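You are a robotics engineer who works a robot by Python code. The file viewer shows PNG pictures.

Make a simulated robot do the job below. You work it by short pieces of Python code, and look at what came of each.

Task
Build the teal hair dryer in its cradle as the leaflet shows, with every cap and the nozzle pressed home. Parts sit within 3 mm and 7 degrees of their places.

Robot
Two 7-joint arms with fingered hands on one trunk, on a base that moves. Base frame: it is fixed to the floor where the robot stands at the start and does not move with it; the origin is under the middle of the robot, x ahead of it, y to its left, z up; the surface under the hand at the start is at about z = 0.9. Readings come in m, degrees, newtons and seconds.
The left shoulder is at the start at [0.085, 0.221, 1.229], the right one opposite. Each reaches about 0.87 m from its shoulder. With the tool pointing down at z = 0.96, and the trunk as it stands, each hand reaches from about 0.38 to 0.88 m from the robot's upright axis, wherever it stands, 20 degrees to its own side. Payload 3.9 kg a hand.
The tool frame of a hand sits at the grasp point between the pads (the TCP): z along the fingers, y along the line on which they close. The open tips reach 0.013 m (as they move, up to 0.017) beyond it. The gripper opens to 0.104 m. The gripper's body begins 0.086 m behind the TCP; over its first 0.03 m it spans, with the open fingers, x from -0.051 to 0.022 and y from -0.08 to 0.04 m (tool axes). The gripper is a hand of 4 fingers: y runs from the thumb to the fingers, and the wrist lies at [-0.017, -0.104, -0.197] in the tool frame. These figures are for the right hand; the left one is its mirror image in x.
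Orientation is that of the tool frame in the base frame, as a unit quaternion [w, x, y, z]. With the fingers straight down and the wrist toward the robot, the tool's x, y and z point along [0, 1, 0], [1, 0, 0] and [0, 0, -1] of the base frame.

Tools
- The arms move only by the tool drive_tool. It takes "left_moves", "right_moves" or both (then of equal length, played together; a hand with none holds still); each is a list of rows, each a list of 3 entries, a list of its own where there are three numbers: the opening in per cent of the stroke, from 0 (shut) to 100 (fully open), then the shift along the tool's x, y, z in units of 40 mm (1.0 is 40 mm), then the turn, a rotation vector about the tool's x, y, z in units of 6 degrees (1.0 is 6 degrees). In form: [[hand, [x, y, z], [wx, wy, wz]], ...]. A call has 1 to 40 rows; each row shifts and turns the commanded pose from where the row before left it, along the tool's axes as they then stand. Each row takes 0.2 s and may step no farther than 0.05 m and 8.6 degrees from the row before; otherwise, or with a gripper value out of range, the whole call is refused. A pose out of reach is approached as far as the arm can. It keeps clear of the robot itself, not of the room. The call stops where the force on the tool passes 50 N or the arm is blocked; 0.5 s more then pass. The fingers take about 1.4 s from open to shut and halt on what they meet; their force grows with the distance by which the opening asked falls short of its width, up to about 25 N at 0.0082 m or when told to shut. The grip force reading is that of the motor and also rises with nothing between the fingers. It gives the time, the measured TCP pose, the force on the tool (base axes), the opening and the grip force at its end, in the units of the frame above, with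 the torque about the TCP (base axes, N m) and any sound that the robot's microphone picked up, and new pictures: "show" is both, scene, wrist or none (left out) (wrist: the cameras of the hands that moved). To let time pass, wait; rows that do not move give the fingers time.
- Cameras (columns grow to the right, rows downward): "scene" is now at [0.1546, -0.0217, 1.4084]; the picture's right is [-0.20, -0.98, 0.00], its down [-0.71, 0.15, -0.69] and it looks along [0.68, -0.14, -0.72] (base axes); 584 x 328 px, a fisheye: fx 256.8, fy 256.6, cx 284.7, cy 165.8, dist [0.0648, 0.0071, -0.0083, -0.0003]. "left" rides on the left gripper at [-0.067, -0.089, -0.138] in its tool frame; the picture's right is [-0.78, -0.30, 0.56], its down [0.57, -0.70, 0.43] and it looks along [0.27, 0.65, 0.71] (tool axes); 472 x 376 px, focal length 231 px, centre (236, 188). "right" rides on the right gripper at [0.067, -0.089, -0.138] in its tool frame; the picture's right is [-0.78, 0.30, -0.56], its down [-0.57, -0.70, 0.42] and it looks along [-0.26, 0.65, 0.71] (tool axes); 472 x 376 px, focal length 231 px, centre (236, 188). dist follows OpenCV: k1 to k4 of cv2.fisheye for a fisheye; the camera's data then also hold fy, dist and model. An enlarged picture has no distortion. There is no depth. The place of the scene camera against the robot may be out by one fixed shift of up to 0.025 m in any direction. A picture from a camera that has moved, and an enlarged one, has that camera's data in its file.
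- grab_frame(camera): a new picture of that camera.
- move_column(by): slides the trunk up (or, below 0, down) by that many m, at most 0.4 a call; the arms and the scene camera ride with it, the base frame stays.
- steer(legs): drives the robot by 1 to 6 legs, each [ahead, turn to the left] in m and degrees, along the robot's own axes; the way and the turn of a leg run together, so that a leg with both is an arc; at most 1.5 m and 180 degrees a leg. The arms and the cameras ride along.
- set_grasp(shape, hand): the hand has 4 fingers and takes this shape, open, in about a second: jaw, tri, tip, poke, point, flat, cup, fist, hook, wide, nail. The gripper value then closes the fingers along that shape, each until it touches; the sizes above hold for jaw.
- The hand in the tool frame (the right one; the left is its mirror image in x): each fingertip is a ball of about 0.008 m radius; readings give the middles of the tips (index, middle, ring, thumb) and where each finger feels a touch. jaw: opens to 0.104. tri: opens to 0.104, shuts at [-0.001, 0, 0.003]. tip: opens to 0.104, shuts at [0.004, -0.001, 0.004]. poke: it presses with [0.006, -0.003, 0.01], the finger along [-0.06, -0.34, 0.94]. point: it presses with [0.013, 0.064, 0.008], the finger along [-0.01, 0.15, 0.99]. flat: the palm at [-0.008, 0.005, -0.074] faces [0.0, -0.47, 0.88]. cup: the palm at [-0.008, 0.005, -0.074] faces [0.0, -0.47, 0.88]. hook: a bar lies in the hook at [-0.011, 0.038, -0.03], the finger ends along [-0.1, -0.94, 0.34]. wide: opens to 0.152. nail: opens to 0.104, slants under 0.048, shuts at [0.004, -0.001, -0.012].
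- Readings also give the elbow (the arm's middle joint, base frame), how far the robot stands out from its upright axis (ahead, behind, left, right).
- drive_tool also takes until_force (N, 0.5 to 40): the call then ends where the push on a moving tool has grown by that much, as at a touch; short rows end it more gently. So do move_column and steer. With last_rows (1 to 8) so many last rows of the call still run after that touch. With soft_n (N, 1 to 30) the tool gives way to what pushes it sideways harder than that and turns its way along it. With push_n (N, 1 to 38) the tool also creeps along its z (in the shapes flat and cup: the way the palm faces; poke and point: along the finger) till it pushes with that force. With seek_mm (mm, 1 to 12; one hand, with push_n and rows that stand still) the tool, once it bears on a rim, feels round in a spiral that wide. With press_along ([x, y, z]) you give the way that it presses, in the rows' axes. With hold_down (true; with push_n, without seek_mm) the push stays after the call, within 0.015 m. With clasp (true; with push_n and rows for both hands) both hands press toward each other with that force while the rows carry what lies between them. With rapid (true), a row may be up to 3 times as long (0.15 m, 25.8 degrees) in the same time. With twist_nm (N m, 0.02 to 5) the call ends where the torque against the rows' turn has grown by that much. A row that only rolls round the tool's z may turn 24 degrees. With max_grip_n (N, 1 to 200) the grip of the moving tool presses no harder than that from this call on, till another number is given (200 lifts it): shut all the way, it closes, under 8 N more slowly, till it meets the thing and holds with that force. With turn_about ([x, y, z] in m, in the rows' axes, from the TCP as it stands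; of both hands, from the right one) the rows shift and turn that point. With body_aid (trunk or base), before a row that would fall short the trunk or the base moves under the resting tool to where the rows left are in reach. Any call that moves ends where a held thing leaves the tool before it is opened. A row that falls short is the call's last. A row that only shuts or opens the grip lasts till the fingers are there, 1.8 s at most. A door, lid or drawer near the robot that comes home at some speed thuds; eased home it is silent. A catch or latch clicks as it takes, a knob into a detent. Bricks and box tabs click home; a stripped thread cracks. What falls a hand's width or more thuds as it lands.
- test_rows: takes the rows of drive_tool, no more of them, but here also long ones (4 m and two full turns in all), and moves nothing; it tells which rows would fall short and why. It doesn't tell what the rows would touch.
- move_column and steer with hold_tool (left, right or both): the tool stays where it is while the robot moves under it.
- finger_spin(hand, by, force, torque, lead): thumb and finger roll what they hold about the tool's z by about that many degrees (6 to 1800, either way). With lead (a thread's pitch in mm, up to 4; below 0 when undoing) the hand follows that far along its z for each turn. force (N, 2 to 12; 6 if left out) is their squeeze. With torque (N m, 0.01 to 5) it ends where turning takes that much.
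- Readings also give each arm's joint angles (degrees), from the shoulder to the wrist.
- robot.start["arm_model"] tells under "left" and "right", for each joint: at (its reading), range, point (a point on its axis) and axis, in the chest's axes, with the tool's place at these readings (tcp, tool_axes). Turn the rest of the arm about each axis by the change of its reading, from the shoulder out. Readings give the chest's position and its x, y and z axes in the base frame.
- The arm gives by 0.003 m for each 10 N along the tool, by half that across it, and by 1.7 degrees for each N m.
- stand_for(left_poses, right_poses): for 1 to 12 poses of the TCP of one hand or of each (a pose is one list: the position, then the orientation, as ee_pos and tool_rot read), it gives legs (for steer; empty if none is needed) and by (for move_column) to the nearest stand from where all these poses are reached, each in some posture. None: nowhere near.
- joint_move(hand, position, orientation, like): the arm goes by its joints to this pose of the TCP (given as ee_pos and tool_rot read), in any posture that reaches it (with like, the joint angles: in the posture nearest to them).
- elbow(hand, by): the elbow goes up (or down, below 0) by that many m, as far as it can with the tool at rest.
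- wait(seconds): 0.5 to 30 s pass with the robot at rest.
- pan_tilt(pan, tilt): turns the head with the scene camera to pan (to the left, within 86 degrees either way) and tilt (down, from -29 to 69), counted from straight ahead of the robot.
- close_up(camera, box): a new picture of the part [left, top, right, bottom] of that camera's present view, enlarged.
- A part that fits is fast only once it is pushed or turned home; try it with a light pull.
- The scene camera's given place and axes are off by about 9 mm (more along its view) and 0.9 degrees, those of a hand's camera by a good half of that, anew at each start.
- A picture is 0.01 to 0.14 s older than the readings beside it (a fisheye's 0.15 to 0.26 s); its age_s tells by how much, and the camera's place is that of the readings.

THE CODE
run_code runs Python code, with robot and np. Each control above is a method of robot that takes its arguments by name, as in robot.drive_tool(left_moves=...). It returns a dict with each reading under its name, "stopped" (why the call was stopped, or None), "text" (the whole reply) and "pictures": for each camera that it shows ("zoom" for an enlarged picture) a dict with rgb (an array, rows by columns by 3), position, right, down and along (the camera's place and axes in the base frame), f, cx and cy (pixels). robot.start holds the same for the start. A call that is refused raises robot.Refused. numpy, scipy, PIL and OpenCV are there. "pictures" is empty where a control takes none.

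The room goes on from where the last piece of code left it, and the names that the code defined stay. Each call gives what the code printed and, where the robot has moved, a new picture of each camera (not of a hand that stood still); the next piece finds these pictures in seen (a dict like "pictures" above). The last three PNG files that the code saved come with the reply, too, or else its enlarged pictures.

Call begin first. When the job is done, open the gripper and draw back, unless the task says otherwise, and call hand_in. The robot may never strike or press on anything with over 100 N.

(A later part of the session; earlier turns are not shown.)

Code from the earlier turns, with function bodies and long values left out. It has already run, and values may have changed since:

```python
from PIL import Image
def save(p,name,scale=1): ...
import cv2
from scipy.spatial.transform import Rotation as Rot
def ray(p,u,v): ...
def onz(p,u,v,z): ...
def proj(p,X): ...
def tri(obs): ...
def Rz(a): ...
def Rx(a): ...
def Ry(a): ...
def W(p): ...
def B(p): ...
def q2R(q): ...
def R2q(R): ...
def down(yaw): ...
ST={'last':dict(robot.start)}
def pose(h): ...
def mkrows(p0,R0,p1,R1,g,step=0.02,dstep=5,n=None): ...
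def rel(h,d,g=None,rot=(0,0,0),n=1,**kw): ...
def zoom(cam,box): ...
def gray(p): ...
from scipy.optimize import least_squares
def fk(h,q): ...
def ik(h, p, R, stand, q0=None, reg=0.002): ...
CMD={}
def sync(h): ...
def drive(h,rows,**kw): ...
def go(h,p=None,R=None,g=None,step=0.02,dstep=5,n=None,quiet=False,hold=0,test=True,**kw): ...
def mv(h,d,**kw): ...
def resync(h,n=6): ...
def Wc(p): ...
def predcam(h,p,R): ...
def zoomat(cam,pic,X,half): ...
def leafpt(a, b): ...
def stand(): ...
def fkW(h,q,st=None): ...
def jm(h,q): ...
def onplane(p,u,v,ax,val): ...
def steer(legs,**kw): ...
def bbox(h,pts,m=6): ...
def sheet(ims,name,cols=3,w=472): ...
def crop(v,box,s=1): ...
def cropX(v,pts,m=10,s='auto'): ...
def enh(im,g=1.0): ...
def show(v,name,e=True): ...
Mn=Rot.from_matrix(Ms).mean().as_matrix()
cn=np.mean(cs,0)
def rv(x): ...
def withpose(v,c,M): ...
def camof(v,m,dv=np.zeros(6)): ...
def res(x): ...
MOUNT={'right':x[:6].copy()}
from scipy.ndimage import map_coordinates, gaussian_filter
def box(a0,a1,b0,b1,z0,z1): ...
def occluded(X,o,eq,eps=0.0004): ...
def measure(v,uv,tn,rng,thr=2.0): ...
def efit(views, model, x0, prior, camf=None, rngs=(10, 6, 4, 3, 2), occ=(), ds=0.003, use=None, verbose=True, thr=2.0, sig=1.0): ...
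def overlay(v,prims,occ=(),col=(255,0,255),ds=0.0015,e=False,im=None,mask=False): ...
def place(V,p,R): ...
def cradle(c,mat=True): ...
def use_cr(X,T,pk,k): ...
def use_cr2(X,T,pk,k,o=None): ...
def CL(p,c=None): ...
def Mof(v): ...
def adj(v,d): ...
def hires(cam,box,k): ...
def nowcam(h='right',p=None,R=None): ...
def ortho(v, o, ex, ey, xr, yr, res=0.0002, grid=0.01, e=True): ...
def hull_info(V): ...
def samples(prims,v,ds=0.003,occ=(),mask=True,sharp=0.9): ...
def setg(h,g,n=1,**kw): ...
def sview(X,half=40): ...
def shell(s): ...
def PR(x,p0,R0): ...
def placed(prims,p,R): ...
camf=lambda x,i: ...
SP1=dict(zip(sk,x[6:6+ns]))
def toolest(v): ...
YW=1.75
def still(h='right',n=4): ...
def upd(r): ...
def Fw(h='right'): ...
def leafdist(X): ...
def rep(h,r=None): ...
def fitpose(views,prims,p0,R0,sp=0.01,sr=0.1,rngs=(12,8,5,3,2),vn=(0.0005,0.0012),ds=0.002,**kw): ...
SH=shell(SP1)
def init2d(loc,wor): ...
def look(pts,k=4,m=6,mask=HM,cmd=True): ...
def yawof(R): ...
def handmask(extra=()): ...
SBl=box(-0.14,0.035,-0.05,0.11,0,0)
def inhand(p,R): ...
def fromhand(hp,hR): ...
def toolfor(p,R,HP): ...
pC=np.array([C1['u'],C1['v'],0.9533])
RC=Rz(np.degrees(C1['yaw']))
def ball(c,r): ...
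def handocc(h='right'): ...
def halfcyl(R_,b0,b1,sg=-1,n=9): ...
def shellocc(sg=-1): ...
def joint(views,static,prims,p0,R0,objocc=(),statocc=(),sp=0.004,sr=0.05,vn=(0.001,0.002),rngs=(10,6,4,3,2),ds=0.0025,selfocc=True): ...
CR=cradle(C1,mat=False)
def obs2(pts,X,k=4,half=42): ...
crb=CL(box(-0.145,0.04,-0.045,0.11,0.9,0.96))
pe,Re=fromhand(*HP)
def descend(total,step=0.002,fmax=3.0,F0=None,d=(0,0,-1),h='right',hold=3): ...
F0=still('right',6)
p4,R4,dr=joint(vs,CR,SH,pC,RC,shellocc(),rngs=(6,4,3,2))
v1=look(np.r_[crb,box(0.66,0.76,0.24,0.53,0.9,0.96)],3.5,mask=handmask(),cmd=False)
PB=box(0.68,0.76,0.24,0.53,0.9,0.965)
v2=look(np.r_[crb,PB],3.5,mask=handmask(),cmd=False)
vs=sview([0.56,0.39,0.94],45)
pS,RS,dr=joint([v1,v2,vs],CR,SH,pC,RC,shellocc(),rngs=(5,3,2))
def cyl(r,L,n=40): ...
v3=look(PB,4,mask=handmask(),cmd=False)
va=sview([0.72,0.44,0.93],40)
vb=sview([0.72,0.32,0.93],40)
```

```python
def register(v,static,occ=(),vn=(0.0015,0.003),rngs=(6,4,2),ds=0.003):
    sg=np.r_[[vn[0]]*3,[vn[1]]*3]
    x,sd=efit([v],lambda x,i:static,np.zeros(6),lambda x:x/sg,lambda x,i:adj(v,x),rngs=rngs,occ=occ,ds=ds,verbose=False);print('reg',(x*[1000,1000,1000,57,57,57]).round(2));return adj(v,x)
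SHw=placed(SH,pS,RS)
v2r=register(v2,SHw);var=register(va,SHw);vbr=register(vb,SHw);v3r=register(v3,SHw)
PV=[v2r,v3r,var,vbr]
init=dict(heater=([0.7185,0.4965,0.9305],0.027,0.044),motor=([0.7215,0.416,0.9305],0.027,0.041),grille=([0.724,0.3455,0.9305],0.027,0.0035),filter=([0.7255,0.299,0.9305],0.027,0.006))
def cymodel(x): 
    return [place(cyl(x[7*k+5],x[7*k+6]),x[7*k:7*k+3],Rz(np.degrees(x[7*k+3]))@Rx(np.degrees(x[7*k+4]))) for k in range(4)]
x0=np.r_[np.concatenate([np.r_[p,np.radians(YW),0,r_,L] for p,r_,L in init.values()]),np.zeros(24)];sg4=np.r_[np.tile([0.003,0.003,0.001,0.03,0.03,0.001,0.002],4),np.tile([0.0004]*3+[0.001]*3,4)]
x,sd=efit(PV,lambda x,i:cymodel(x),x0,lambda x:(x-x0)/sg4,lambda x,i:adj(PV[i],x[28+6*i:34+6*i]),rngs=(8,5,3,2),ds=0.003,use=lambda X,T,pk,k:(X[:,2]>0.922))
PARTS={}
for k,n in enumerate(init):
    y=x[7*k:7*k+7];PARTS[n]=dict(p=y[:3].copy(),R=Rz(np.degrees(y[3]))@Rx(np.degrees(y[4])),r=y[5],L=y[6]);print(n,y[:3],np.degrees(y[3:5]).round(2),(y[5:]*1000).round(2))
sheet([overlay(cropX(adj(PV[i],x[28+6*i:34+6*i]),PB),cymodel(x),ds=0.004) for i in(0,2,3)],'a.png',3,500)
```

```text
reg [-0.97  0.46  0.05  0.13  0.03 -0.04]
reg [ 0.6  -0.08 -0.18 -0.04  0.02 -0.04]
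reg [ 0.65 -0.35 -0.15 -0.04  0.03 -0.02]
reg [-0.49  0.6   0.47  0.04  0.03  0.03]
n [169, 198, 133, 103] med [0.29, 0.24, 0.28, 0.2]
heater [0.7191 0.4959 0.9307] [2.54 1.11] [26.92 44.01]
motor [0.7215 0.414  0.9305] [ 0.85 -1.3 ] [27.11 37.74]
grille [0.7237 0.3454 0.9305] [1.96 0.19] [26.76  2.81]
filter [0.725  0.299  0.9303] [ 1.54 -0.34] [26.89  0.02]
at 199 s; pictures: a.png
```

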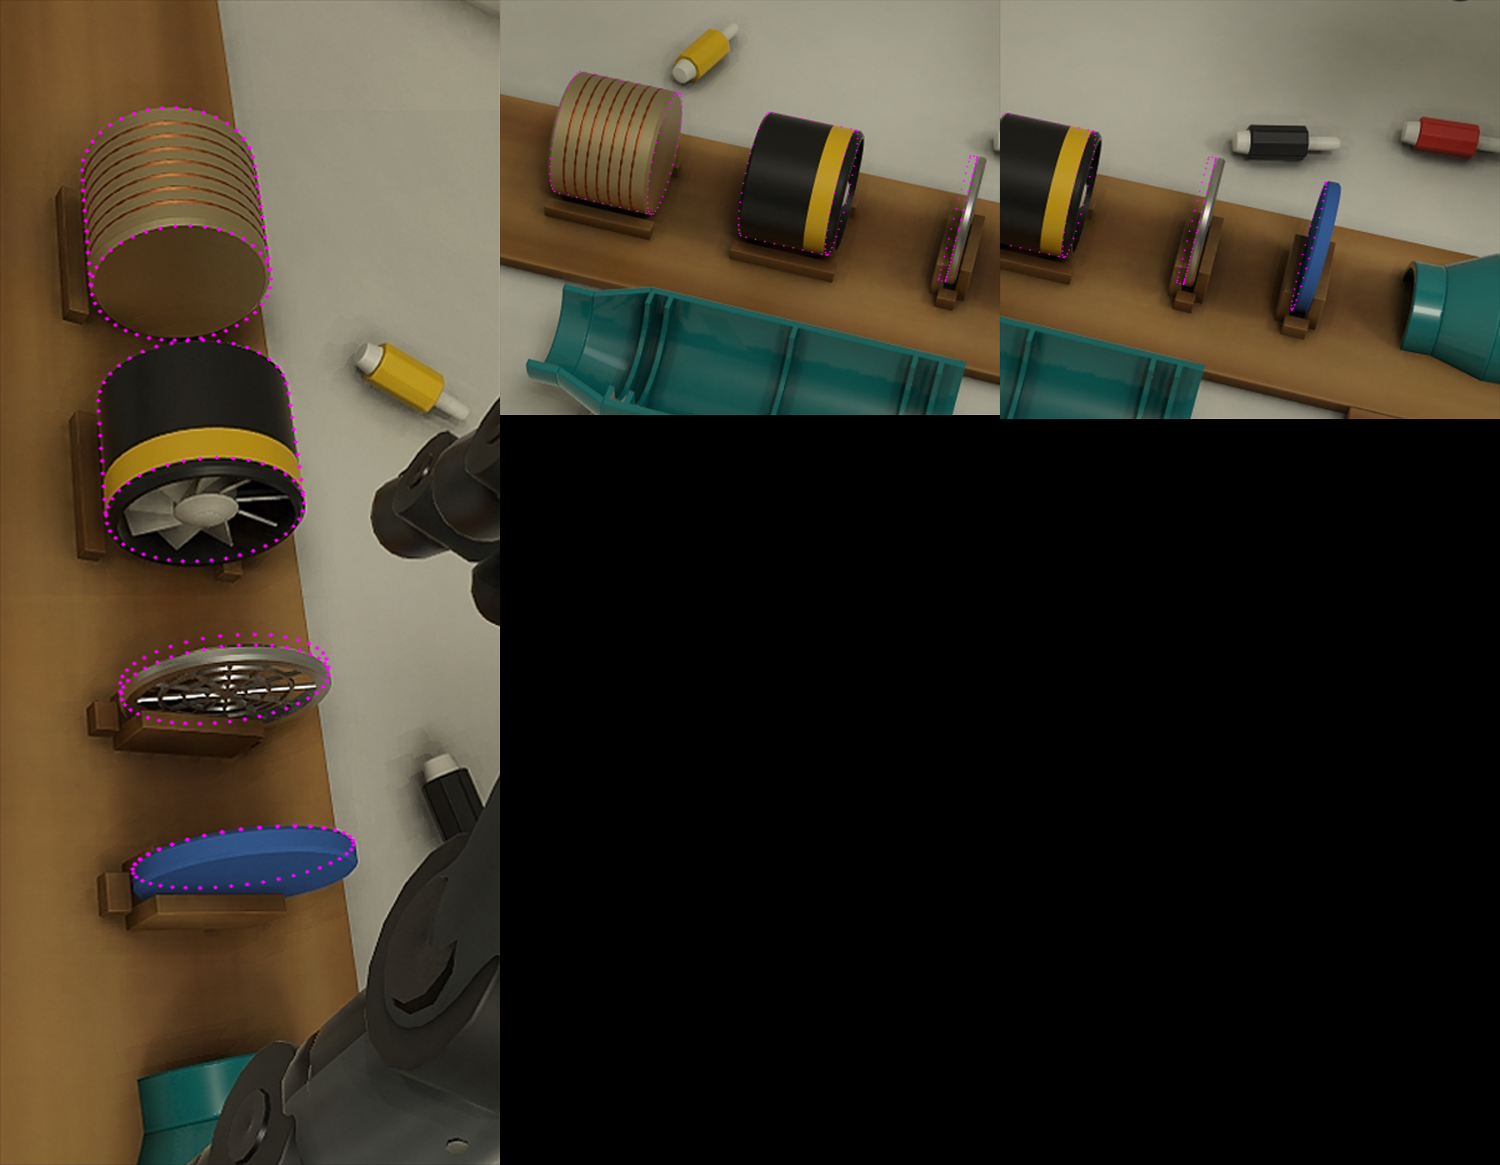

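```python
def row(ims,name,H=600):
    ims=[cv2.resize(i,(int(i.shape[1]*H/i.shape[0]),H),interpolation=cv2.INTER_AREA if i.shape[0]>H else cv2.INTER_CUBIC) for i in ims];Image.fromarray(np.concatenate(ims,1)).save(name)
def cyl(r,L,c=0,n=40):
    prof=[(r,-L/2),(r,L/2)] if c==0 else [(r-c,-L/2),(r,-L/2+c),(r,L/2-c),(r-c,L/2)]
    return np.array([[q*np.cos(t),b,q*np.sin(t)] for t in np.arange(n)*2*np.pi/n for q,b in prof])
init=dict(heater=([0.7191,0.4959,0.9305],0.027,0.045),motor=([0.7215,0.414,0.9305],0.027,0.040),grille=([0.7237,0.3425,0.9305],0.027,0.003),filter=([0.725,0.2962,0.9305],0.027,0.005))
CH=[0.0012,0.0012,0,0]
def cymodel(x): 
    return [place(cyl(x[7*k+5],x[7*k+6],CH[k]),x[7*k:7*k+3],Rz(np.degrees(x[7*k+3]))@Rx(np.degrees(x[7*k+4]))) for k in range(4)]
x0=np.r_[np.concatenate([np.r_[p,np.radians(YW),0,r_,L] for p,r_,L in init.values()]),np.zeros(24)];sg4=np.r_[np.tile([0.003,0.003,0.001,0.01,0.01,0.001,0.001],4),np.tile([0.0004]*3+[0.001]*3,4)]
SIL={0,1}
x,sd=efit(PV,lambda x,i:cymodel(x),x0,lambda x:(x-x0)/sg4,lambda x,i:adj(PV[i],x[28+6*i:34+6*i]),rngs=(4,3,2),ds=0.003,use=lambda X,T,pk,k:(X[:,2]>0.922))
SIL=set()
for k,n in enumerate(init):
    y=x[7*k:7*k+7];PARTS[n]=dict(p=y[:3].copy(),R=Rz(np.degrees(y[3]))@Rx(np.degrees(y[4])),r=y[5],L=y[6]);print(n,y[:3],np.degrees(y[3:5]).round(2),(y[5:]*1000).round(2))
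DB=box(0.695,0.755,0.29,0.44,0.905,0.96)
row([overlay(cropX(adj(PV[i],x[28+6*i:34+6*i]),DB,4),cymodel(x),ds=0.004) for i in(0,3)],'a.png',600)
```

```text
n [158, 188, 114, 99] med [0.19, 0.21, 0.16, 0.17]
heater [0.719  0.4963 0.9307] [ 1.7  -0.06] [27.08 44.63]
motor [0.7215 0.4137 0.9306] [ 1.79 -0.11] [27.01 40.24]
grille [0.7235 0.342  0.9307] [1.78 0.09] [26.2   3.97]
filter [0.7248 0.2961 0.9306] [ 1.83 -0.06] [26.35  5.97]
at 199 s; pictures: a.png
```

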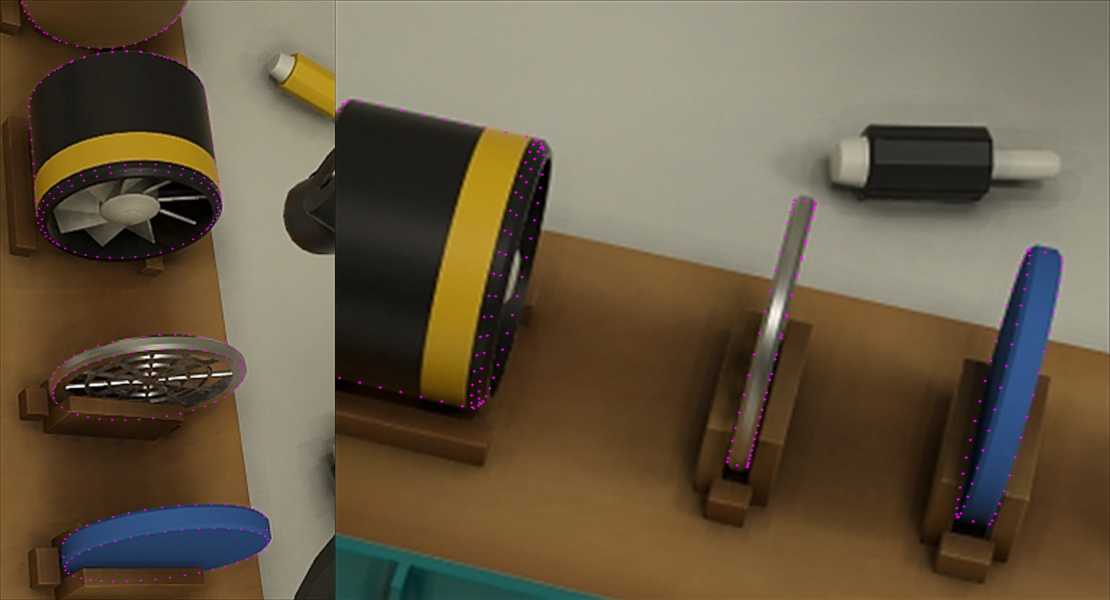

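```python
PARTS['grille'].update(r=0.027,L=0.004,c=0.0009);PARTS['filter'].update(r=0.027,L=0.006,c=0.0008);PARTS['heater'].update(r=0.027,L=0.045,c=0.0015);PARTS['motor'].update(r=0.027,L=0.042,c=0.002)
def cmod(n): q=PARTS[n];return [cyl(q['r'],q['L'],q['c'])]
def cmod0(n): q=PARTS[n];return [cyl(q['r']-q['c']*0.7,q['L'])]
def cw(n): q=PARTS[n];return placed(cmod0(n),q['p'],q['R'])
RY=down(90+YW)
q=PARTS['filter']
go('right',q['p']+[0,0,0.09],RY,g=20,hold=2)
go('right',q['p']+[0,0,0.05],hold=2)
ROI=np.r_[place(SBl,pS,RS)[[2,3,4,5,6,7]],box(0.69,0.76,0.28,0.36,0.905,0.96)]
vs=obs2(ROI,[0.69,0.32,0.95],half=42)
p4,R4,dr=joint(vs,SHw+cw('motor')+cw('grille'),cmod0('filter'),q['p'],q['R'],sp=0.002,sr=0.01,rngs=(6,4,3,2),vn=(0.0015,0.002));dr('a.png',w=700);print(((p4-q['p'])*1000).round(1))
```

```text
right p [0.7247 0.3001 1.0222] err [-0.2  4.   1.6] F [-0.1  0.1 -0.2] w 0.0232 gf 0.1 elb [ 0.48 -0.04  1.21] leaf 0.16  
right p [0.7247 0.2968 0.9811] err [-0.1  0.7  0.5] F [-0.5  0.1 -0.3] w 0.0217 gf 0.0 elb [ 0.48 -0.04  1.2 ] leaf 0.15  
[(0, 0, 274, 0.28), (0, 1, 10, 0.58), (1, 0, 260, 0.37), (1, 1, 55, 0.23)] cam [[-0.7, 0.9, 0.1, -0.1, -0.1, -0.1], [-0.0, -0.8, 0.6, 0.0, 0.0, 0.0]]
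 pose [0.7237 0.296  0.9311] [-0.16  0.    1.7 ] sd [0.27 0.13 0.47] [0.25 0.57 0.24]
[-1.1 -0.1  0.5]
at 202 s; pictures: scene, right, a.png
```

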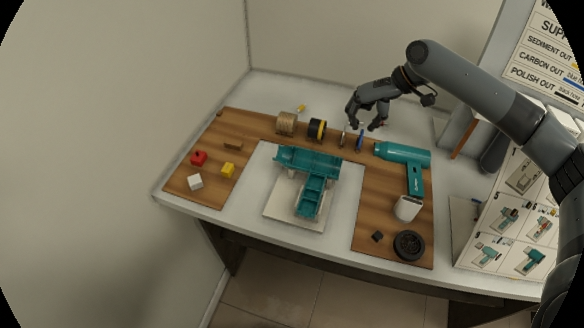

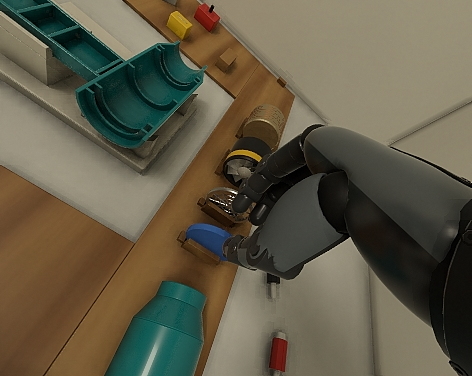

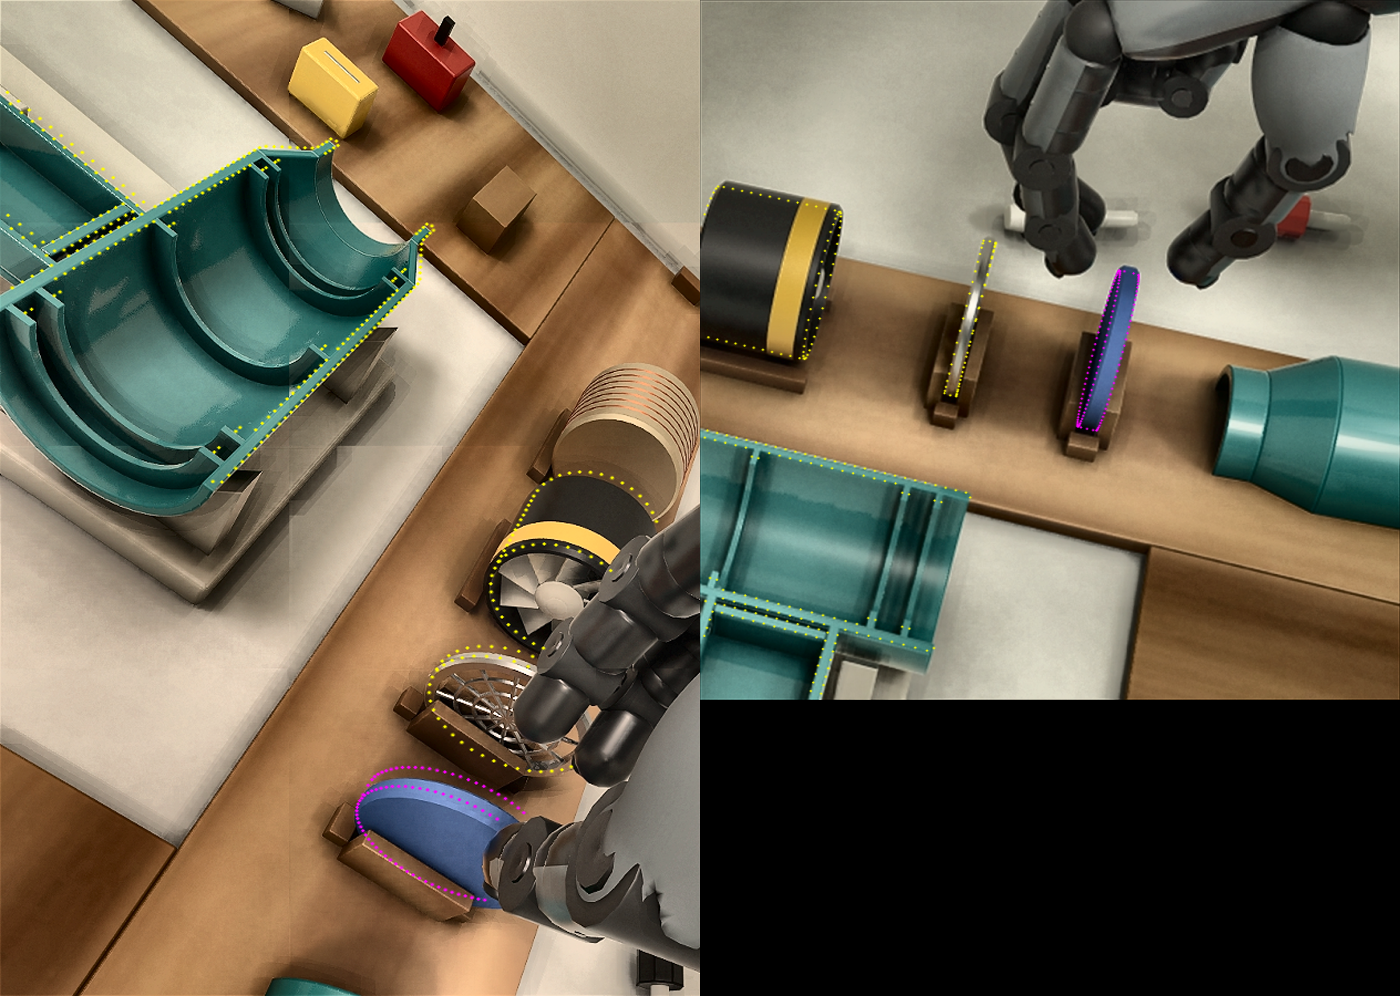

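```python
def grads(v,sig):
    key='g%.1f'%sig
    if key not in v or v[key][0].shape[:2]!=v['rgb'].shape[:2]:
        L=gaussian_filter(cv2.cvtColor(v['rgb'],cv2.COLOR_RGB2LAB).astype(np.float32)*[1,1.5,1.5],(sig,sig,0)).astype(np.float32)
        gy,gx=np.gradient(L,axis=(0,1));v[key]=((gx*gx).sum(2),(gx*gy).sum(2),(gy*gy).sum(2))
    return v[key]
def gscore(c,v,X,T,Dg,sig=1.2):
    # edge score of points X shifted by each row of Dg
    uv=proj(c,X);tn=proj(c,X+1e-3*T)-uv;tn/=np.linalg.norm(tn,axis=1,keepdims=True)+1e-12;nx,ny=-tn[:,1],tn[:,0]
    J=np.stack([(proj(c,X+1e-4*e)-uv)/1e-4 for e in np.eye(3)],2);xx,xy,yy=grads(v,sig);H,Wd=xx.shape;out=np.zeros(len(Dg))
    for s in range(0,len(Dg),3000):
        U=uv[None]+np.einsum('nij,gj->gni',J,Dg[s:s+3000]);iu=U[...,0].astype(int).clip(0,Wd-1);iv=U[...,1].astype(int).clip(0,H-1)
        a,b,d=xx[iv,iu],xy[iv,iu],yy[iv,iu];gn=a*nx*nx+2*b*nx*ny+d*ny*ny;gt=a+d-gn
        g=np.sqrt(np.maximum(gn-3*gt,0));out[s:s+3000]=(g/(g+2.5)).sum(1)
    return out
def grid(r,st):
    r=np.ones(3)*r;ax=[np.arange(-int(a/st),int(a/st)+1)*st for a in r];return np.stack(np.meshgrid(*ax,indexing='ij'),-1).reshape(-1,3)
def pts_of(pr,c,ds,occ):
    i,j,t,pk=samples(pr,c,ds,occ,mask=False);A=np.concatenate(pr);return A[i]*(1-t)+A[j]*t,A[j]-A[i]
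def joint(views,static,prims,p0,R0,objocc=(),statocc=(),sp=0.004,sr=0.05,vn=(0.002,0.003),rngs=(5,3,2),ds=0.0025,cs=0.005,osr=0.004,quiet=False,held=True):
    x=np.zeros(6+6*len(views));sg=np.r_[np.ones(3)*sp,np.ones(3)*sr,np.tile([vn[0]]*3+[vn[1]]*3,len(views))]
    HO=handocc();Ao=np.concatenate(prims);As=np.concatenate(static);hos=[HO[:-1] if v['cam']=='right' else HO for v in views]
    for k,v in enumerate(views):
        X,T=pts_of(static,v,0.004,hos[k]+placed(objocc,p0,R0)+list(statocc));Dg=grid(cs if v['cam']!='scene' else 0.003,0.0005)
        if len(X)>20:
            sc=gscore(v,v,X,T,Dg)/len(X)-0.02*(Dg**2).sum(1)/0.004**2;x[6+6*k:9+6*k]=-Dg[sc.argmax()]
    dh=x[6:9].copy() if views[0]['cam']!='scene' else np.zeros(3)
    if held: x[:3]=dh
    if np.max(osr)>0:
        Dg=grid(osr,0.0005);sc=-0.02*(Dg**2).sum(1)/0.004**2*len(views)
        for k,v in enumerate(views):
            c=adj(v,x[6+6*k:12+6*k]);X,T=pts_of(placed(prims,p0+x[:3],R0),c,0.003,hos[k]+list(statocc))
            if len(X)>5: sc=sc+gscore(c,v,X,T,Dg)/max(len(X),30)
        x[:3]+=Dg[sc.argmax()]
    for rng in rngs:
        p,R=PR(x,p0,R0);D=[]
        for k,v in enumerate(views):
            c=adj(v,x[6+6*k:12+6*k]);ho=hos[k]
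            for mov,pr,oc_ in((0,static,ho+placed(objocc,p,R)+list(statocc)),(1,placed(prims,p,R),ho+list(statocc))):
                i,j,t,pk=samples(pr,c,ds if not mov else ds/2,oc_,mask=False);A=np.concatenate(pr)
                if len(i)==0: continue
                X=A[i]*(1-t)+A[j]*t;uv=proj(c,X);tn=proj(c,X+1e-3*(A[j]-A[i]))-uv;tn/=np.linalg.norm(tn,axis=1,keepdims=True)+1e-12
                m_,nr,ok=measure(v,uv,tn,rng);A=Ao if mov else As
                if ok.any(): D.append((k,mov,(A[i]*(1-t)+A[j]*t)[ok],m_[ok],nr[ok],len(ok)))
        def parts(x):
            p,R=PR(x,p0,R0);return [((proj(adj(views[k],x[6+6*k:12+6*k]),place(X,p,R) if mov else X)-m_)*nr).sum(1) for k,mov,X,m_,nr,_ in D]
        sc=max(rng/4,0.7)
        def f(x):
            e=np.concatenate(parts(x));return np.r_[np.sign(e)*np.sqrt(np.log1p((e/sc)**2))/2,x/sg]
        so=least_squares(f,x,x_scale='jac',max_nfev=20);x=so.x
    sd=np.sqrt(np.diag(np.linalg.pinv(so.jac.T@so.jac)));p,R=PR(x,p0,R0)
    if not quiet: print([('%d%s'%(d[0],'so'[d[1]]),len(e),d[5],round(float(np.median(abs(e))),2)) for d,e in zip(D,parts(x))],'cam',(x[6:].reshape(-1,6)*[1000,1000,1000,57,57,57]).round(1).tolist())
    print(' pose',p,Rot.from_matrix(R).as_euler('xyz',degrees=True).round(2),'sd',(sd[:3]*1000).round(2),np.degrees(sd[3:6]).round(2))
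    vv=[adj(views[k],x[6+6*k:12+6*k]) for k in range(len(views))];ST['vv']=vv
    if views[0]['cam']=='right':
        m=MOUNT['right'];Rt=Mof(vv[0])@(rv(m[3:])@Mn).T;pt=vv[0]['position']-Rt@(cn+m[:3]);ST['true']=(pt,Rt)
        LOG.append((CMD['right'],pose('right'),ST['last']['right_joint angles'],stand(),(pt,Rt)))
        print(' tool-cmd',((pt-CMD['right'][0])*1000).round(1),'read-cmd',((pose('right')[0]-CMD['right'][0])*1000).round(1),'fk-cmd',((fkW('right',ST['last']['right_joint angles'])[0]-CMD['right'][0])*1000).round(1))
    def draw(name,pts=None,H=560):
        ims=[]
        for v,ho in zip(vv,hos):
            c=crop(v,[0,0,9999,9999],'auto') if pts is None else cropX(v,pts)
            im=overlay(c,static,ho+placed(objocc,p,R)+list(statocc),col=(255,255,0),ds=0.003,e=True);ims.append(overlay(c,placed(prims,p,R),ho+list(statocc),im=im,ds=0.002))
        row(ims,name,H)
    return p,R,draw
LOG=[]
p4,R4,dr=joint(vs,SHw+cw('motor')+cw('grille'),cmod0('filter'),q['p'],q['R'],sp=0.002,sr=0.01,held=False);dr('a.png',box(0.69,0.76,0.28,0.40,0.905,0.96));print(((p4-q['p'])*1000).round(1))
```

```text
[('0s', 342, 367, 0.28), ('0o', 91, 118, 0.21), ('1s', 261, 290, 0.37), ('1o', 171, 185, 0.15)] cam [[-1.5, 2.9, 0.1, 0.0, -0.3, -0.2], [0.1, -1.4, 1.0, 0.1, 0.1, 0.1]]
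 pose [0.7248 0.2961 0.9306] [-0.06  0.04  1.74] sd [0.14 0.12 0.27] [0.15 0.56 0.14]
 tool-cmd [-0.4  2.8  0.6] read-cmd [-0.1  0.7  0.5] fk-cmd [1.3 1.6 1.9]
[-0.1 -0.  -0. ]
at 202 s; pictures: a.png
```

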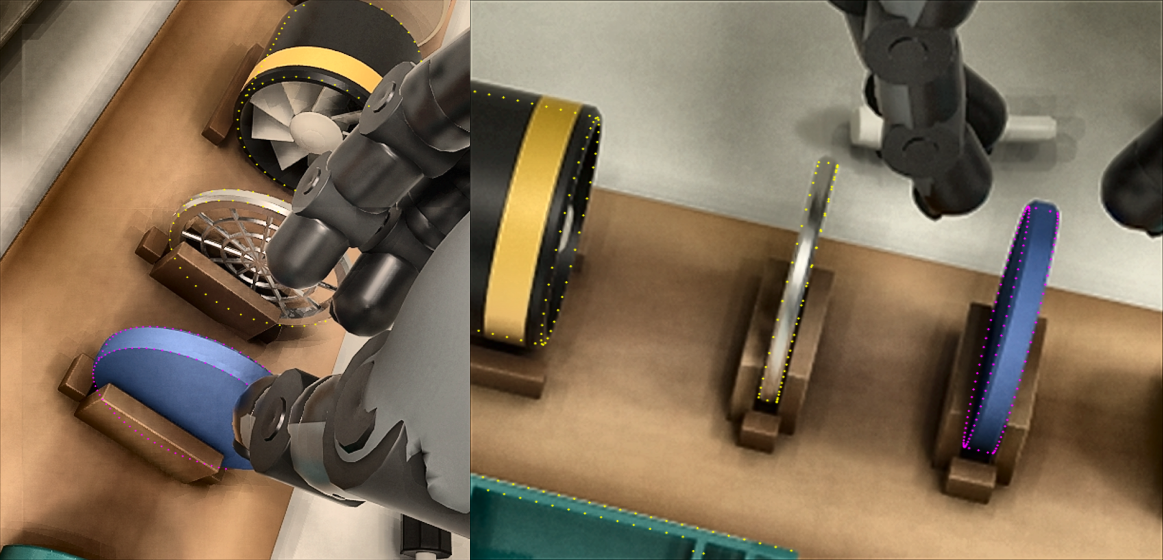

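```python
def toT(p,R=None,**kw):
    # move so that the true tool (as last seen) comes to p,R
    pt,Rt=ST['true'];pc,Rc_=ST['truecmd'] if 'truecmd' in ST and False else LOG[-1][0]
    return go('right',pc+(np.array(p)-pt),Rc_ if R is None else R@Rt.T@Rc_,**kw)
tgt=q['p']+[0,0.0005,0.019]
toT(tgt+[0,0,0.006],step=0.006,hold=2)
vs=obs2(ROI,[0.69,0.32,0.95],half=42)
p4,R4,dr=joint(vs,SHw+cw('motor')+cw('grille'),cmod0('filter'),q['p'],q['R'],sp=0.002,sr=0.01,held=False);print(((p4-q['p'])*1000).round(1),((ST['true'][0]-tgt)*1000).round(1))
toT(tgt,step=0.004,hold=2)
setg('right',12,max_grip_n=8);print(ST['last']['right_fingertips'])
setg('right',0,max_grip_n=8);still();rep('right');print(ST['last']['right_fingertips'])
vs=obs2(ROI,[0.69,0.32,0.95],half=42)
p4,R4,dr=joint(vs,SHw+cw('motor')+cw('grille'),cmod0('filter'),q['p'],q['R'],sp=0.002,sr=0.05,held=False);dr('a.png',box(0.69,0.76,0.27,0.35,0.905,0.98))
```

```text
right p [0.7252 0.2942 0.9577] err [0.1 0.3 2.7] F [0.  0.1 0. ] w 0.0217 gf 0.0 elb [ 0.48 -0.04  1.19] leaf 0.15  
[('0s', 338, 358, 0.34), ('0o', 88, 118, 0.37), ('1s', 260, 292, 0.36), ('1o', 163, 185, 0.18)] cam [[-1.4, 1.7, 1.2, 0.0, -0.2, -0.2], [0.1, -0.8, 1.6, 0.0, 0.1, 0.1]]
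 pose [0.7245 0.296  0.9302] [-0.15  0.02  1.74] sd [0.14 0.12 0.24] [0.17 0.56 0.14]
 tool-cmd [-0.5  1.5  1.5] read-cmd [0.1 0.3 2.7] fk-cmd [ 1.4 -0.   3.6]
[-0.3 -0.1 -0.4] [-0.2 -1.3  6.9]
right p [0.7261 0.2936 0.9496] err [ 0.7 -1.5  1.5] F [ 0.3 -0.3 -0.4] w 0.0217 gf 0.1 elb [ 0.48 -0.04  1.19] leaf 0.15  
[[0.0075, 0.0121, 0.0034], [-0.0106, 0.0131, 0.0026], [-0.0294, -0.0067, -0.0543], [0.0015, -0.0127, 0.0018]]
right p [0.7261 0.2938 0.9498] err [ 0.7 -1.3  1.7] F [0.2 0.7 0.3] w 0.003 gf 8.2 elb [ 0.48 -0.04  1.19] leaf 0.15 [[0.0086, 0.0029, 0.0042], [-0.0111, 0.0019, 0.0026], None, [-0.0006, -0.0042, 0.0017]] 
[[0.0069, 0.008, 0.0039], [-0.0104, 0.0078, 0.0041], [-0.03, -0.0045, -0.0633], [0.0, -0.0105, 0.0027]]
[('0s', 328, 349, 0.31), ('0o', 78, 111, 0.3), ('1s', 255, 285, 0.41), ('1o', 137, 155, 0.23)] cam [[-1.1, 1.4, 0.4, 0.1, -0.2, -0.2], [-0.5, -1.3, 1.3, 0.0, 0.0, 0.1]]
 pose [0.7245 0.2952 0.9303] [1.41 0.34 0.02] sd [0.15 0.14 0.25] [0.21 2.06 0.24]
 tool-cmd [-0.2  1.3  0.8] read-cmd [ 0.7 -1.3  1.7] fk-cmd [1.2 0.1 2.7]
at 208 s; pictures: scene, right, a.png
```

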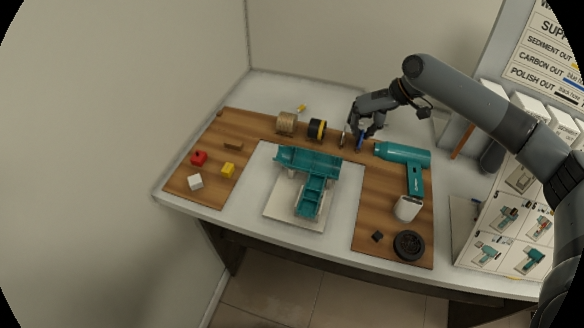

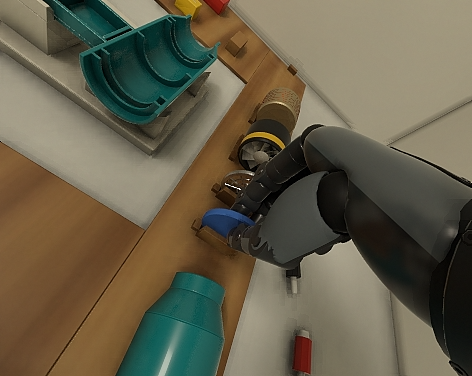

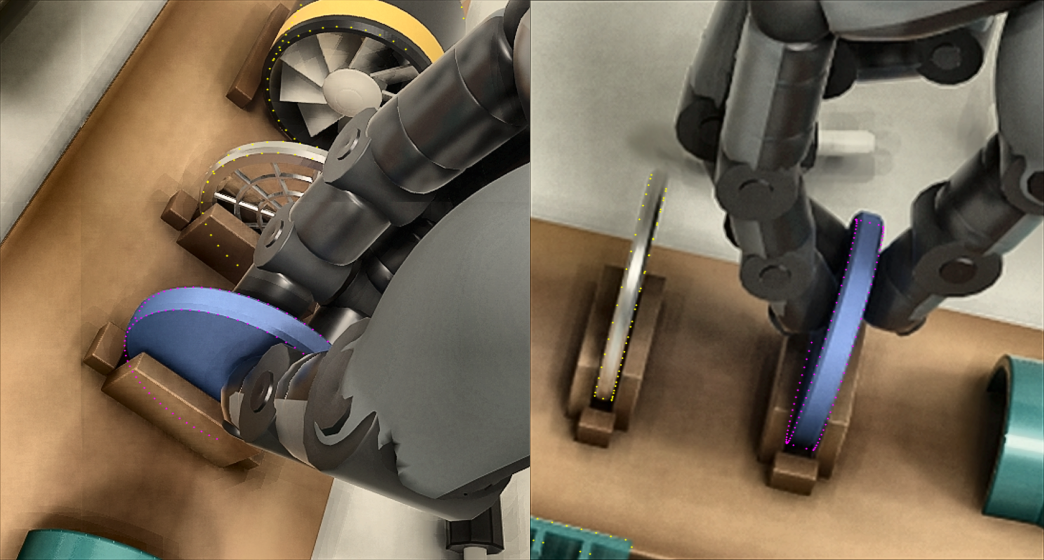

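```python
HP=inhand(p4-(ST['true'][0]-CMD['right'][0]),R4);print(HP[0])
mv('right',[0,0,0.02],step=0.004,hold=2);mv('right',[0,0,0.05],step=0.01,hold=1)
def SLoc(p): return place(np.array(p,float),pS,RS)
bF=(SP1['r4']+SP1['r5'])/2;bG=(SP1['r1']+SP1['r2'])/2;bH=(SP1['r2']+SP1['r3'])/2;bM=(SP1['r3']+SP1['r4'])/2;print(bF,bG,bH,bM)
RS=Rz(1.78)
seat=SLoc([0,bF,-0.001])
pt,Rt=toolfor(seat+[0,0,0.04],RS,(HP[0],RY.T@RS))
go('right',pt,RY,step=0.015,hold=2)
ROI=np.r_[place(box(-0.1,0.035,-0.05,0.08,-0.01,0.0),pS,RS)]
def meas(model,HP,static,X,roi=None,half=40,k=4,**kw):
    pe,Re=fromhand(*HP);A=place(np.concatenate(model),pe,Re)
    vs=obs2(np.r_[ROI if roi is None else roi,A],X,k=k,half=half)
    p,R,dr=joint(vs,static,model,pe,Re,objocc=kw.pop('objocc',model),**kw);return p,R,dr
p4,R4,dr=meas(cmod0('filter'),HP,SHw,seat+[-0.01,0.02,0.01]);dr('a.png')
```

```text
[ 0.0006 -0.0012  0.0186]
right p [0.7235 0.2945 0.9705] err [-1.9 -0.7  2.4] F [-0.3 -0.6 -0.7] w 0.0029 gf 7.8 elb [ 0.48 -0.04  1.19] leaf 0.16 [[0.0073, 0.0031, 0.004], [-0.0114, 0.0012, 0.0046], None, [0.0004, -0.0045, 0.0034]] 
right p [0.7257 0.2943 1.0201] err [ 0.3 -0.8  2. ] F [-0.8  0.  -0.3] w 0.0029 gf 8.1 elb [ 0.48 -0.04  1.22] leaf 0.17 [[0.0081, 0.0027, 0.0041], [-0.0112, 0.0013, 0.0049], None, [-0.0006, -0.0043, 0.0033]] 
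-0.03154810123326424 0.07115108139676563 0.04308496700291936 -0.003971531341860063
right p [0.591  0.3384 1.0111] err [-1.3 -0.9  0.4] F [-0.1  0.4  0.3] w 0.0029 gf 7.7 elb [ 0.46 -0.08  1.23] leaf 0.20 [[0.0078, 0.003, 0.0042], [-0.0109, 0.0022, 0.0041], None, [0.0, -0.004, 0.0029]] 
[('0s', 349, 349, 0.26), ('0o', 103, 111, 0.34), ('1s', 379, 383, 0.24), ('1o', 98, 150, 0.23)] cam [[-1.1, -0.6, -0.2, 0.1, -0.1, -0.0], [0.0, -0.0, 0.7, -0.1, 0.1, 0.0]]
 pose [0.5905 0.3377 0.9927] [ 0.78 -0.05 -1.68] sd [0.16 0.1  0.23] [0.13 1.94 0.19]
 tool-cmd [-0.9 -0.3  0.1] read-cmd [-1.3 -0.9  0.4] fk-cmd [-2.3 -0.2  1.7]
at 213 s; pictures: scene, right, a.png
```

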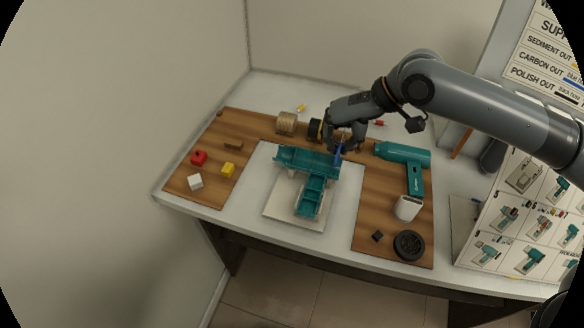

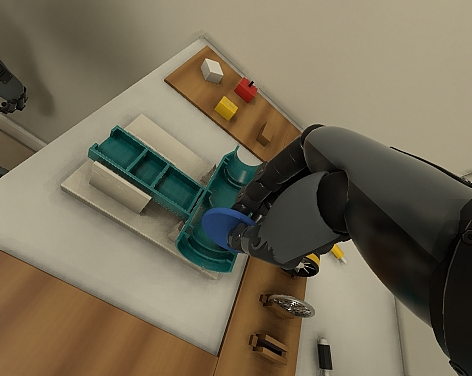

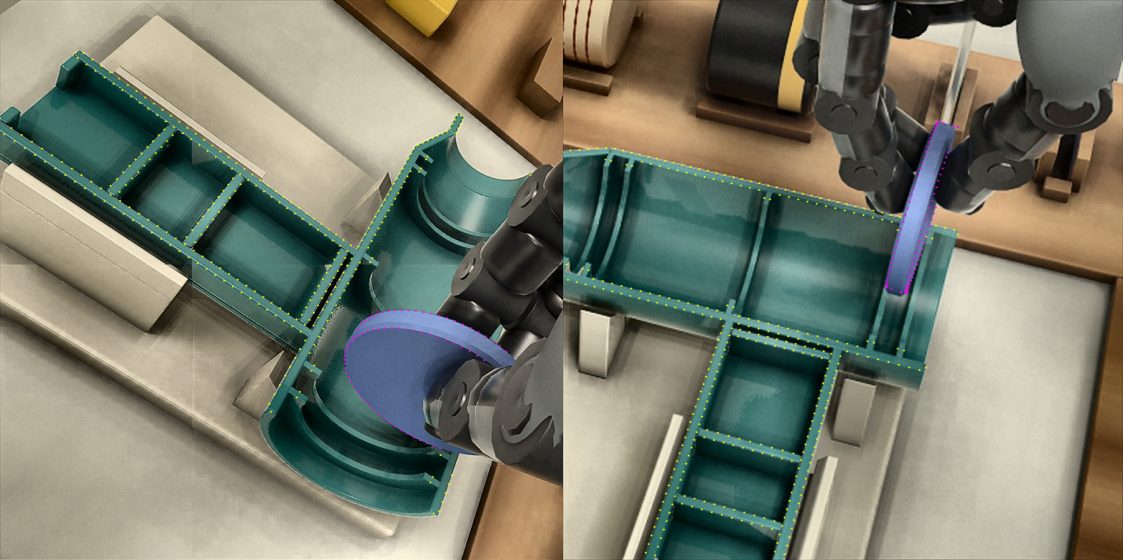

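```python
def unspin(R,Rref):
    a=Rref[:,1];b=R[:,1];c=np.cross(a,b);s=np.linalg.norm(c)
    return Rref if s<1e-9 else rv(c/s*np.arcsin(min(s,1)))@Rref
def err(p,R,pt,Rt):
    e=Rt.T@(p-pt);a=np.degrees(Rot.from_matrix(Rt.T@R).as_rotvec());print(' ERR mm',(e*1000).round(2),'deg',a.round(2));return e,a
def servo(model,HP,static,pt,Rt,n=3,tol=(0.0007,0.0004,0.002),atol=0.7,cylin=False,X=None,step=0.006,**kw):
    for i in range(n):
        go('right',*toolfor(pt,Rt,HP),step=step,dstep=3,hold=2,quiet=True)
        p,R,dr=meas(model,HP,static,pt if X is None else X,quiet=True,**kw)
        if cylin: R=unspin(R,Rt)
        HP=inhand(p,R);e,a=err(p,R,pt,Rt)
        if (abs(e)<tol).all() and abs(a).max()<atol: break
    return HP,dr
HP=inhand(p4,unspin(R4,RS))
HP,dr=servo(cmod0('filter'),HP,SHw,seat+[0,0,0.021],RS,cylin=True,X=seat+[-0.01,0.02,0.01],osr=0.002);dr('a.png');rep('right')
```

```text
pose [0.5915 0.3395 0.9732] [-0.92 -1.2   1.72] sd [0.12 0.1  0.22] [0.14 1.83 0.15]
 tool-cmd [-1.5  0.5  1.1] read-cmd [-0.7 -0.5  2. ] fk-cmd [-2.7  1.   2.2]
 ERR mm [-0.1   1.37  0.02] deg [-0.92 -0.   -0.08]
 pose [0.5916 0.3386 0.9734] [ 0.21 -1.17  2.03] sd [0.12 0.1  0.23] [0.15 1.89 0.16]
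 tool-cmd [-1.3  1.   1.2] read-cmd [-1.6  0.5  2. ] fk-cmd [-2.1  1.4  2.7]
 ERR mm [-0.01  0.52  0.23] deg [ 0.21 -0.    0.26]
 pose [0.5916 0.3378 0.9728] [ 0.08 -0.85  2.24] sd [0.12 0.1  0.22] [0.17 1.96 0.17]
 tool-cmd [-0.9  0.7  1.2] read-cmd [-2.   1.3  0.7] fk-cmd [-2.2  1.2  2.9]
 ERR mm [-0.1  -0.31 -0.37] deg [ 0.08 -0.    0.46]
right p [0.5914 0.3393 0.9916] err [-2.   1.3  0.7] F [ 0.4 -0.  -0.3] w 0.0029 gf 8.2 elb [ 0.46 -0.08  1.22] leaf 0.19 [[0.0081, 0.0023, 0.0035], [-0.0109, 0.0021, 0.0034], None, [-0.0002, -0.004, 0.0038]]
at 216 s; pictures: scene, right, a.png
```

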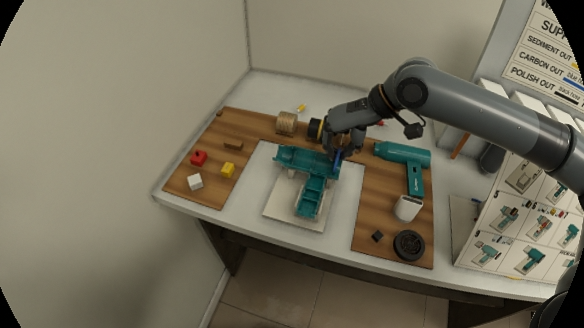

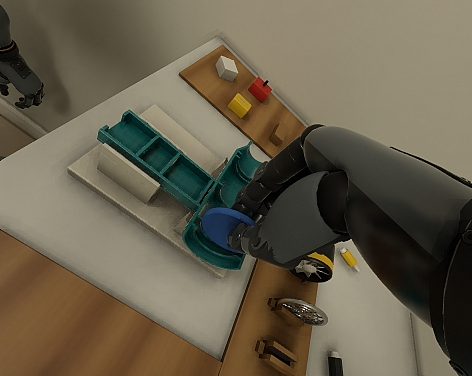

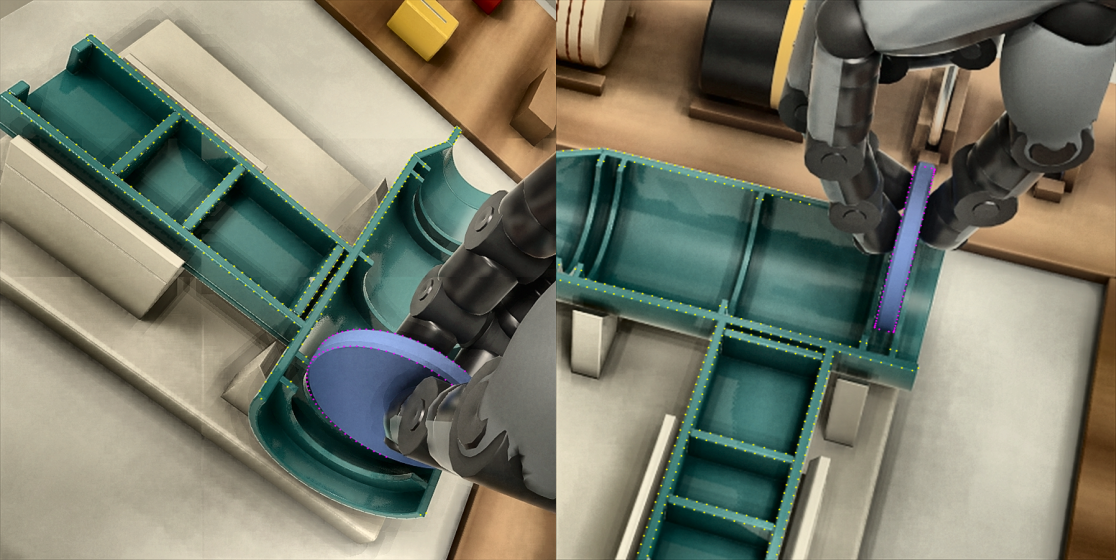

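```python
mv('right',[0,0.0002,0],quiet=True)
F0=still('right',6)
hit=descend(0.012,0.002,1.6,F0)
p4,R4,dr=meas(cmod0('filter'),HP,SHw,seat+[-0.01,0.02,0.01],quiet=True,osr=0.002);err(p4,unspin(R4,RS),seat,RS)
if not hit:
    hit=descend(0.013,0.0015,2.0,F0)
    p4,R4,dr=meas(cmod0('filter'),HP,SHw,seat+[-0.01,0.02,0.01],quiet=True,osr=0.003);err(p4,unspin(R4,RS),seat,RS)
dr('a.png',H=450)
```

```text
2.0 F [0.2 0.1 0.5] err [-2.  -0.3  1.8] w 0.0024
  4.0 F [0.1 0.3 0.2] err [-1.3 -0.9  2.3] w 0.0024
  6.0 F [-0.2  0.1  0.1] err [-0.4 -0.6  0.7] w 0.0024
  8.0 F [0.2 0.4 0.2] err [-1.6  0.8  2.5] w 0.0024
  10.0 F [-0.6  0.2  0.8] err [-0.9 -1.   3.5] w 0.0024
  12.0 F [-1.6  0.6  0.9] err [-1.  -1.3  2.4] w 0.0027
 pose [0.5898 0.336  0.9626] [ 0.41 -0.41  0.21] sd [0.12 0.1  0.21] [0.16 1.94 0.18]
 tool-cmd [-2.2 -0.7  1.8] read-cmd [-1.  -1.3  2.4] fk-cmd [-2.9 -0.5  2.9]
 ERR mm [-1.93 -2.04 10.42] deg [ 0.41 -0.   -1.57]
  1.5 F [-2.3  0.3  3.3] err [-0.8 -1.9  1.3] w 0.0029
 pose [0.5902 0.3367 0.9597] [-0.51 -0.4  -0.9 ] sd [0.12 0.1  0.19] [0.14 1.9  0.17]
 tool-cmd [-2.8 -0.4  1.1] read-cmd [-0.8 -1.9  1.3] fk-cmd [-0.6 -1.2  1.7]
 ERR mm [-1.49 -1.32  7.51] deg [-0.51  0.   -2.68]
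at 224 s; pictures: scene, right, a.png
```

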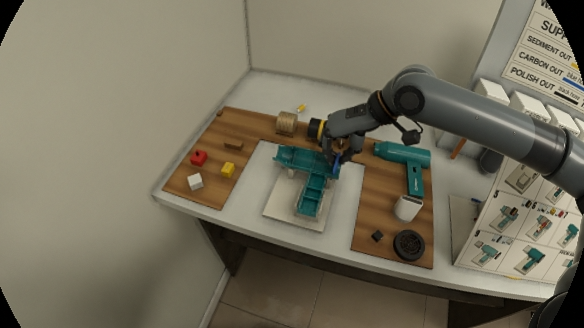

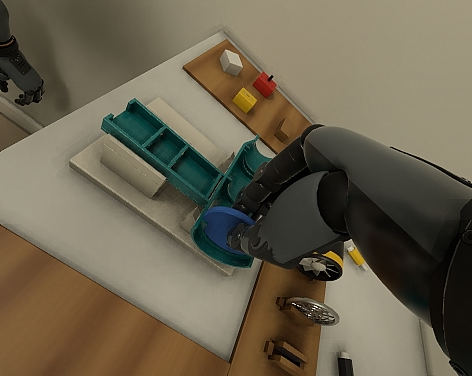

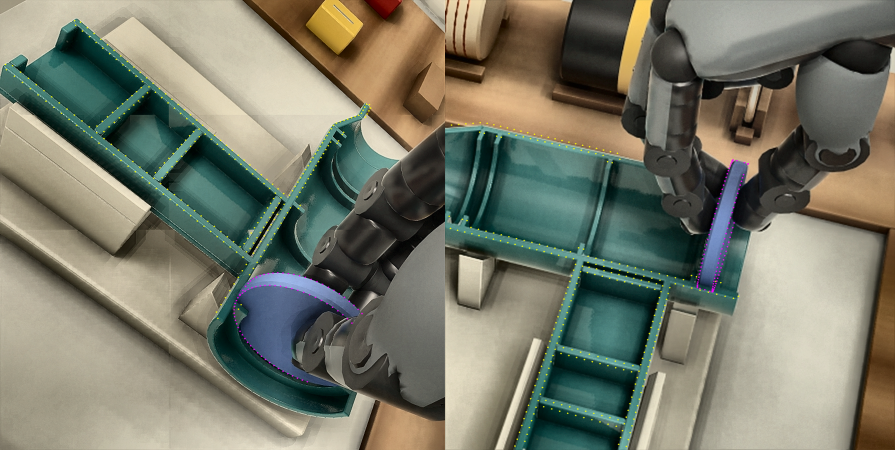

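```python
show(crop(sview(seat+[-0.04,0.02,0.0],36),[0,0,584,584],1.3),'b.png')
mv('right',[0,0,0.016],step=0.004,hold=2)
pe,Re=fromhand(*HP);docc=placed(cmod0('filter'),pe,Re)
def refit_shell(statocc=(),name=None,X=(0.55,0.39,0.95)):
    global pS,RS,SHw
    vs=obs2(np.r_[crb,place(SBl,pS,RS)],X,half=46)
    pS,RS,dr=joint(vs,CR,SH,pS,RS,shellocc(),statocc=statocc,held=False,osr=0.002,sr=0.03);SHw=placed(SH,pS,RS);print('shell',((pS-pC)*1000).round(1))
    if name: dr(name)
refit_shell(docc,'a.png')
```

```text
right p [0.5926 0.3375 0.9965] err [-0.9 -0.7  3.1] F [0.1 0.1 0.1] w 0.0033 gf 8.2 elb [ 0.45 -0.08  1.22] leaf 0.19 [[0.0077, 0.0026, 0.0043], [-0.0109, 0.0009, 0.0027], None, [-0.0003, -0.0038, 0.0038]] 
[('0s', 499, 533, 0.68), ('0o', 709, 709, 0.24), ('1s', 507, 518, 0.39), ('1o', 870, 870, 0.28)] cam [[-0.8, -1.3, 0.2, 0.4, 0.1, 0.1], [0.4, -0.5, -0.4, 0.1, 0.0, -0.1]]
 pose [0.5914 0.3692 0.9526] [ 0.27 -0.14  1.57] sd [0.06 0.07 0.15] [0.07 0.08 0.04]
 tool-cmd [-1.3 -0.1  0.9] read-cmd [-0.9 -0.7  3.1] fk-cmd [-1.1 -0.3  1.2]
shell [ 0.1  0.  -0.7]
at 225 s; pictures: scene, right, b.png, a.png
```

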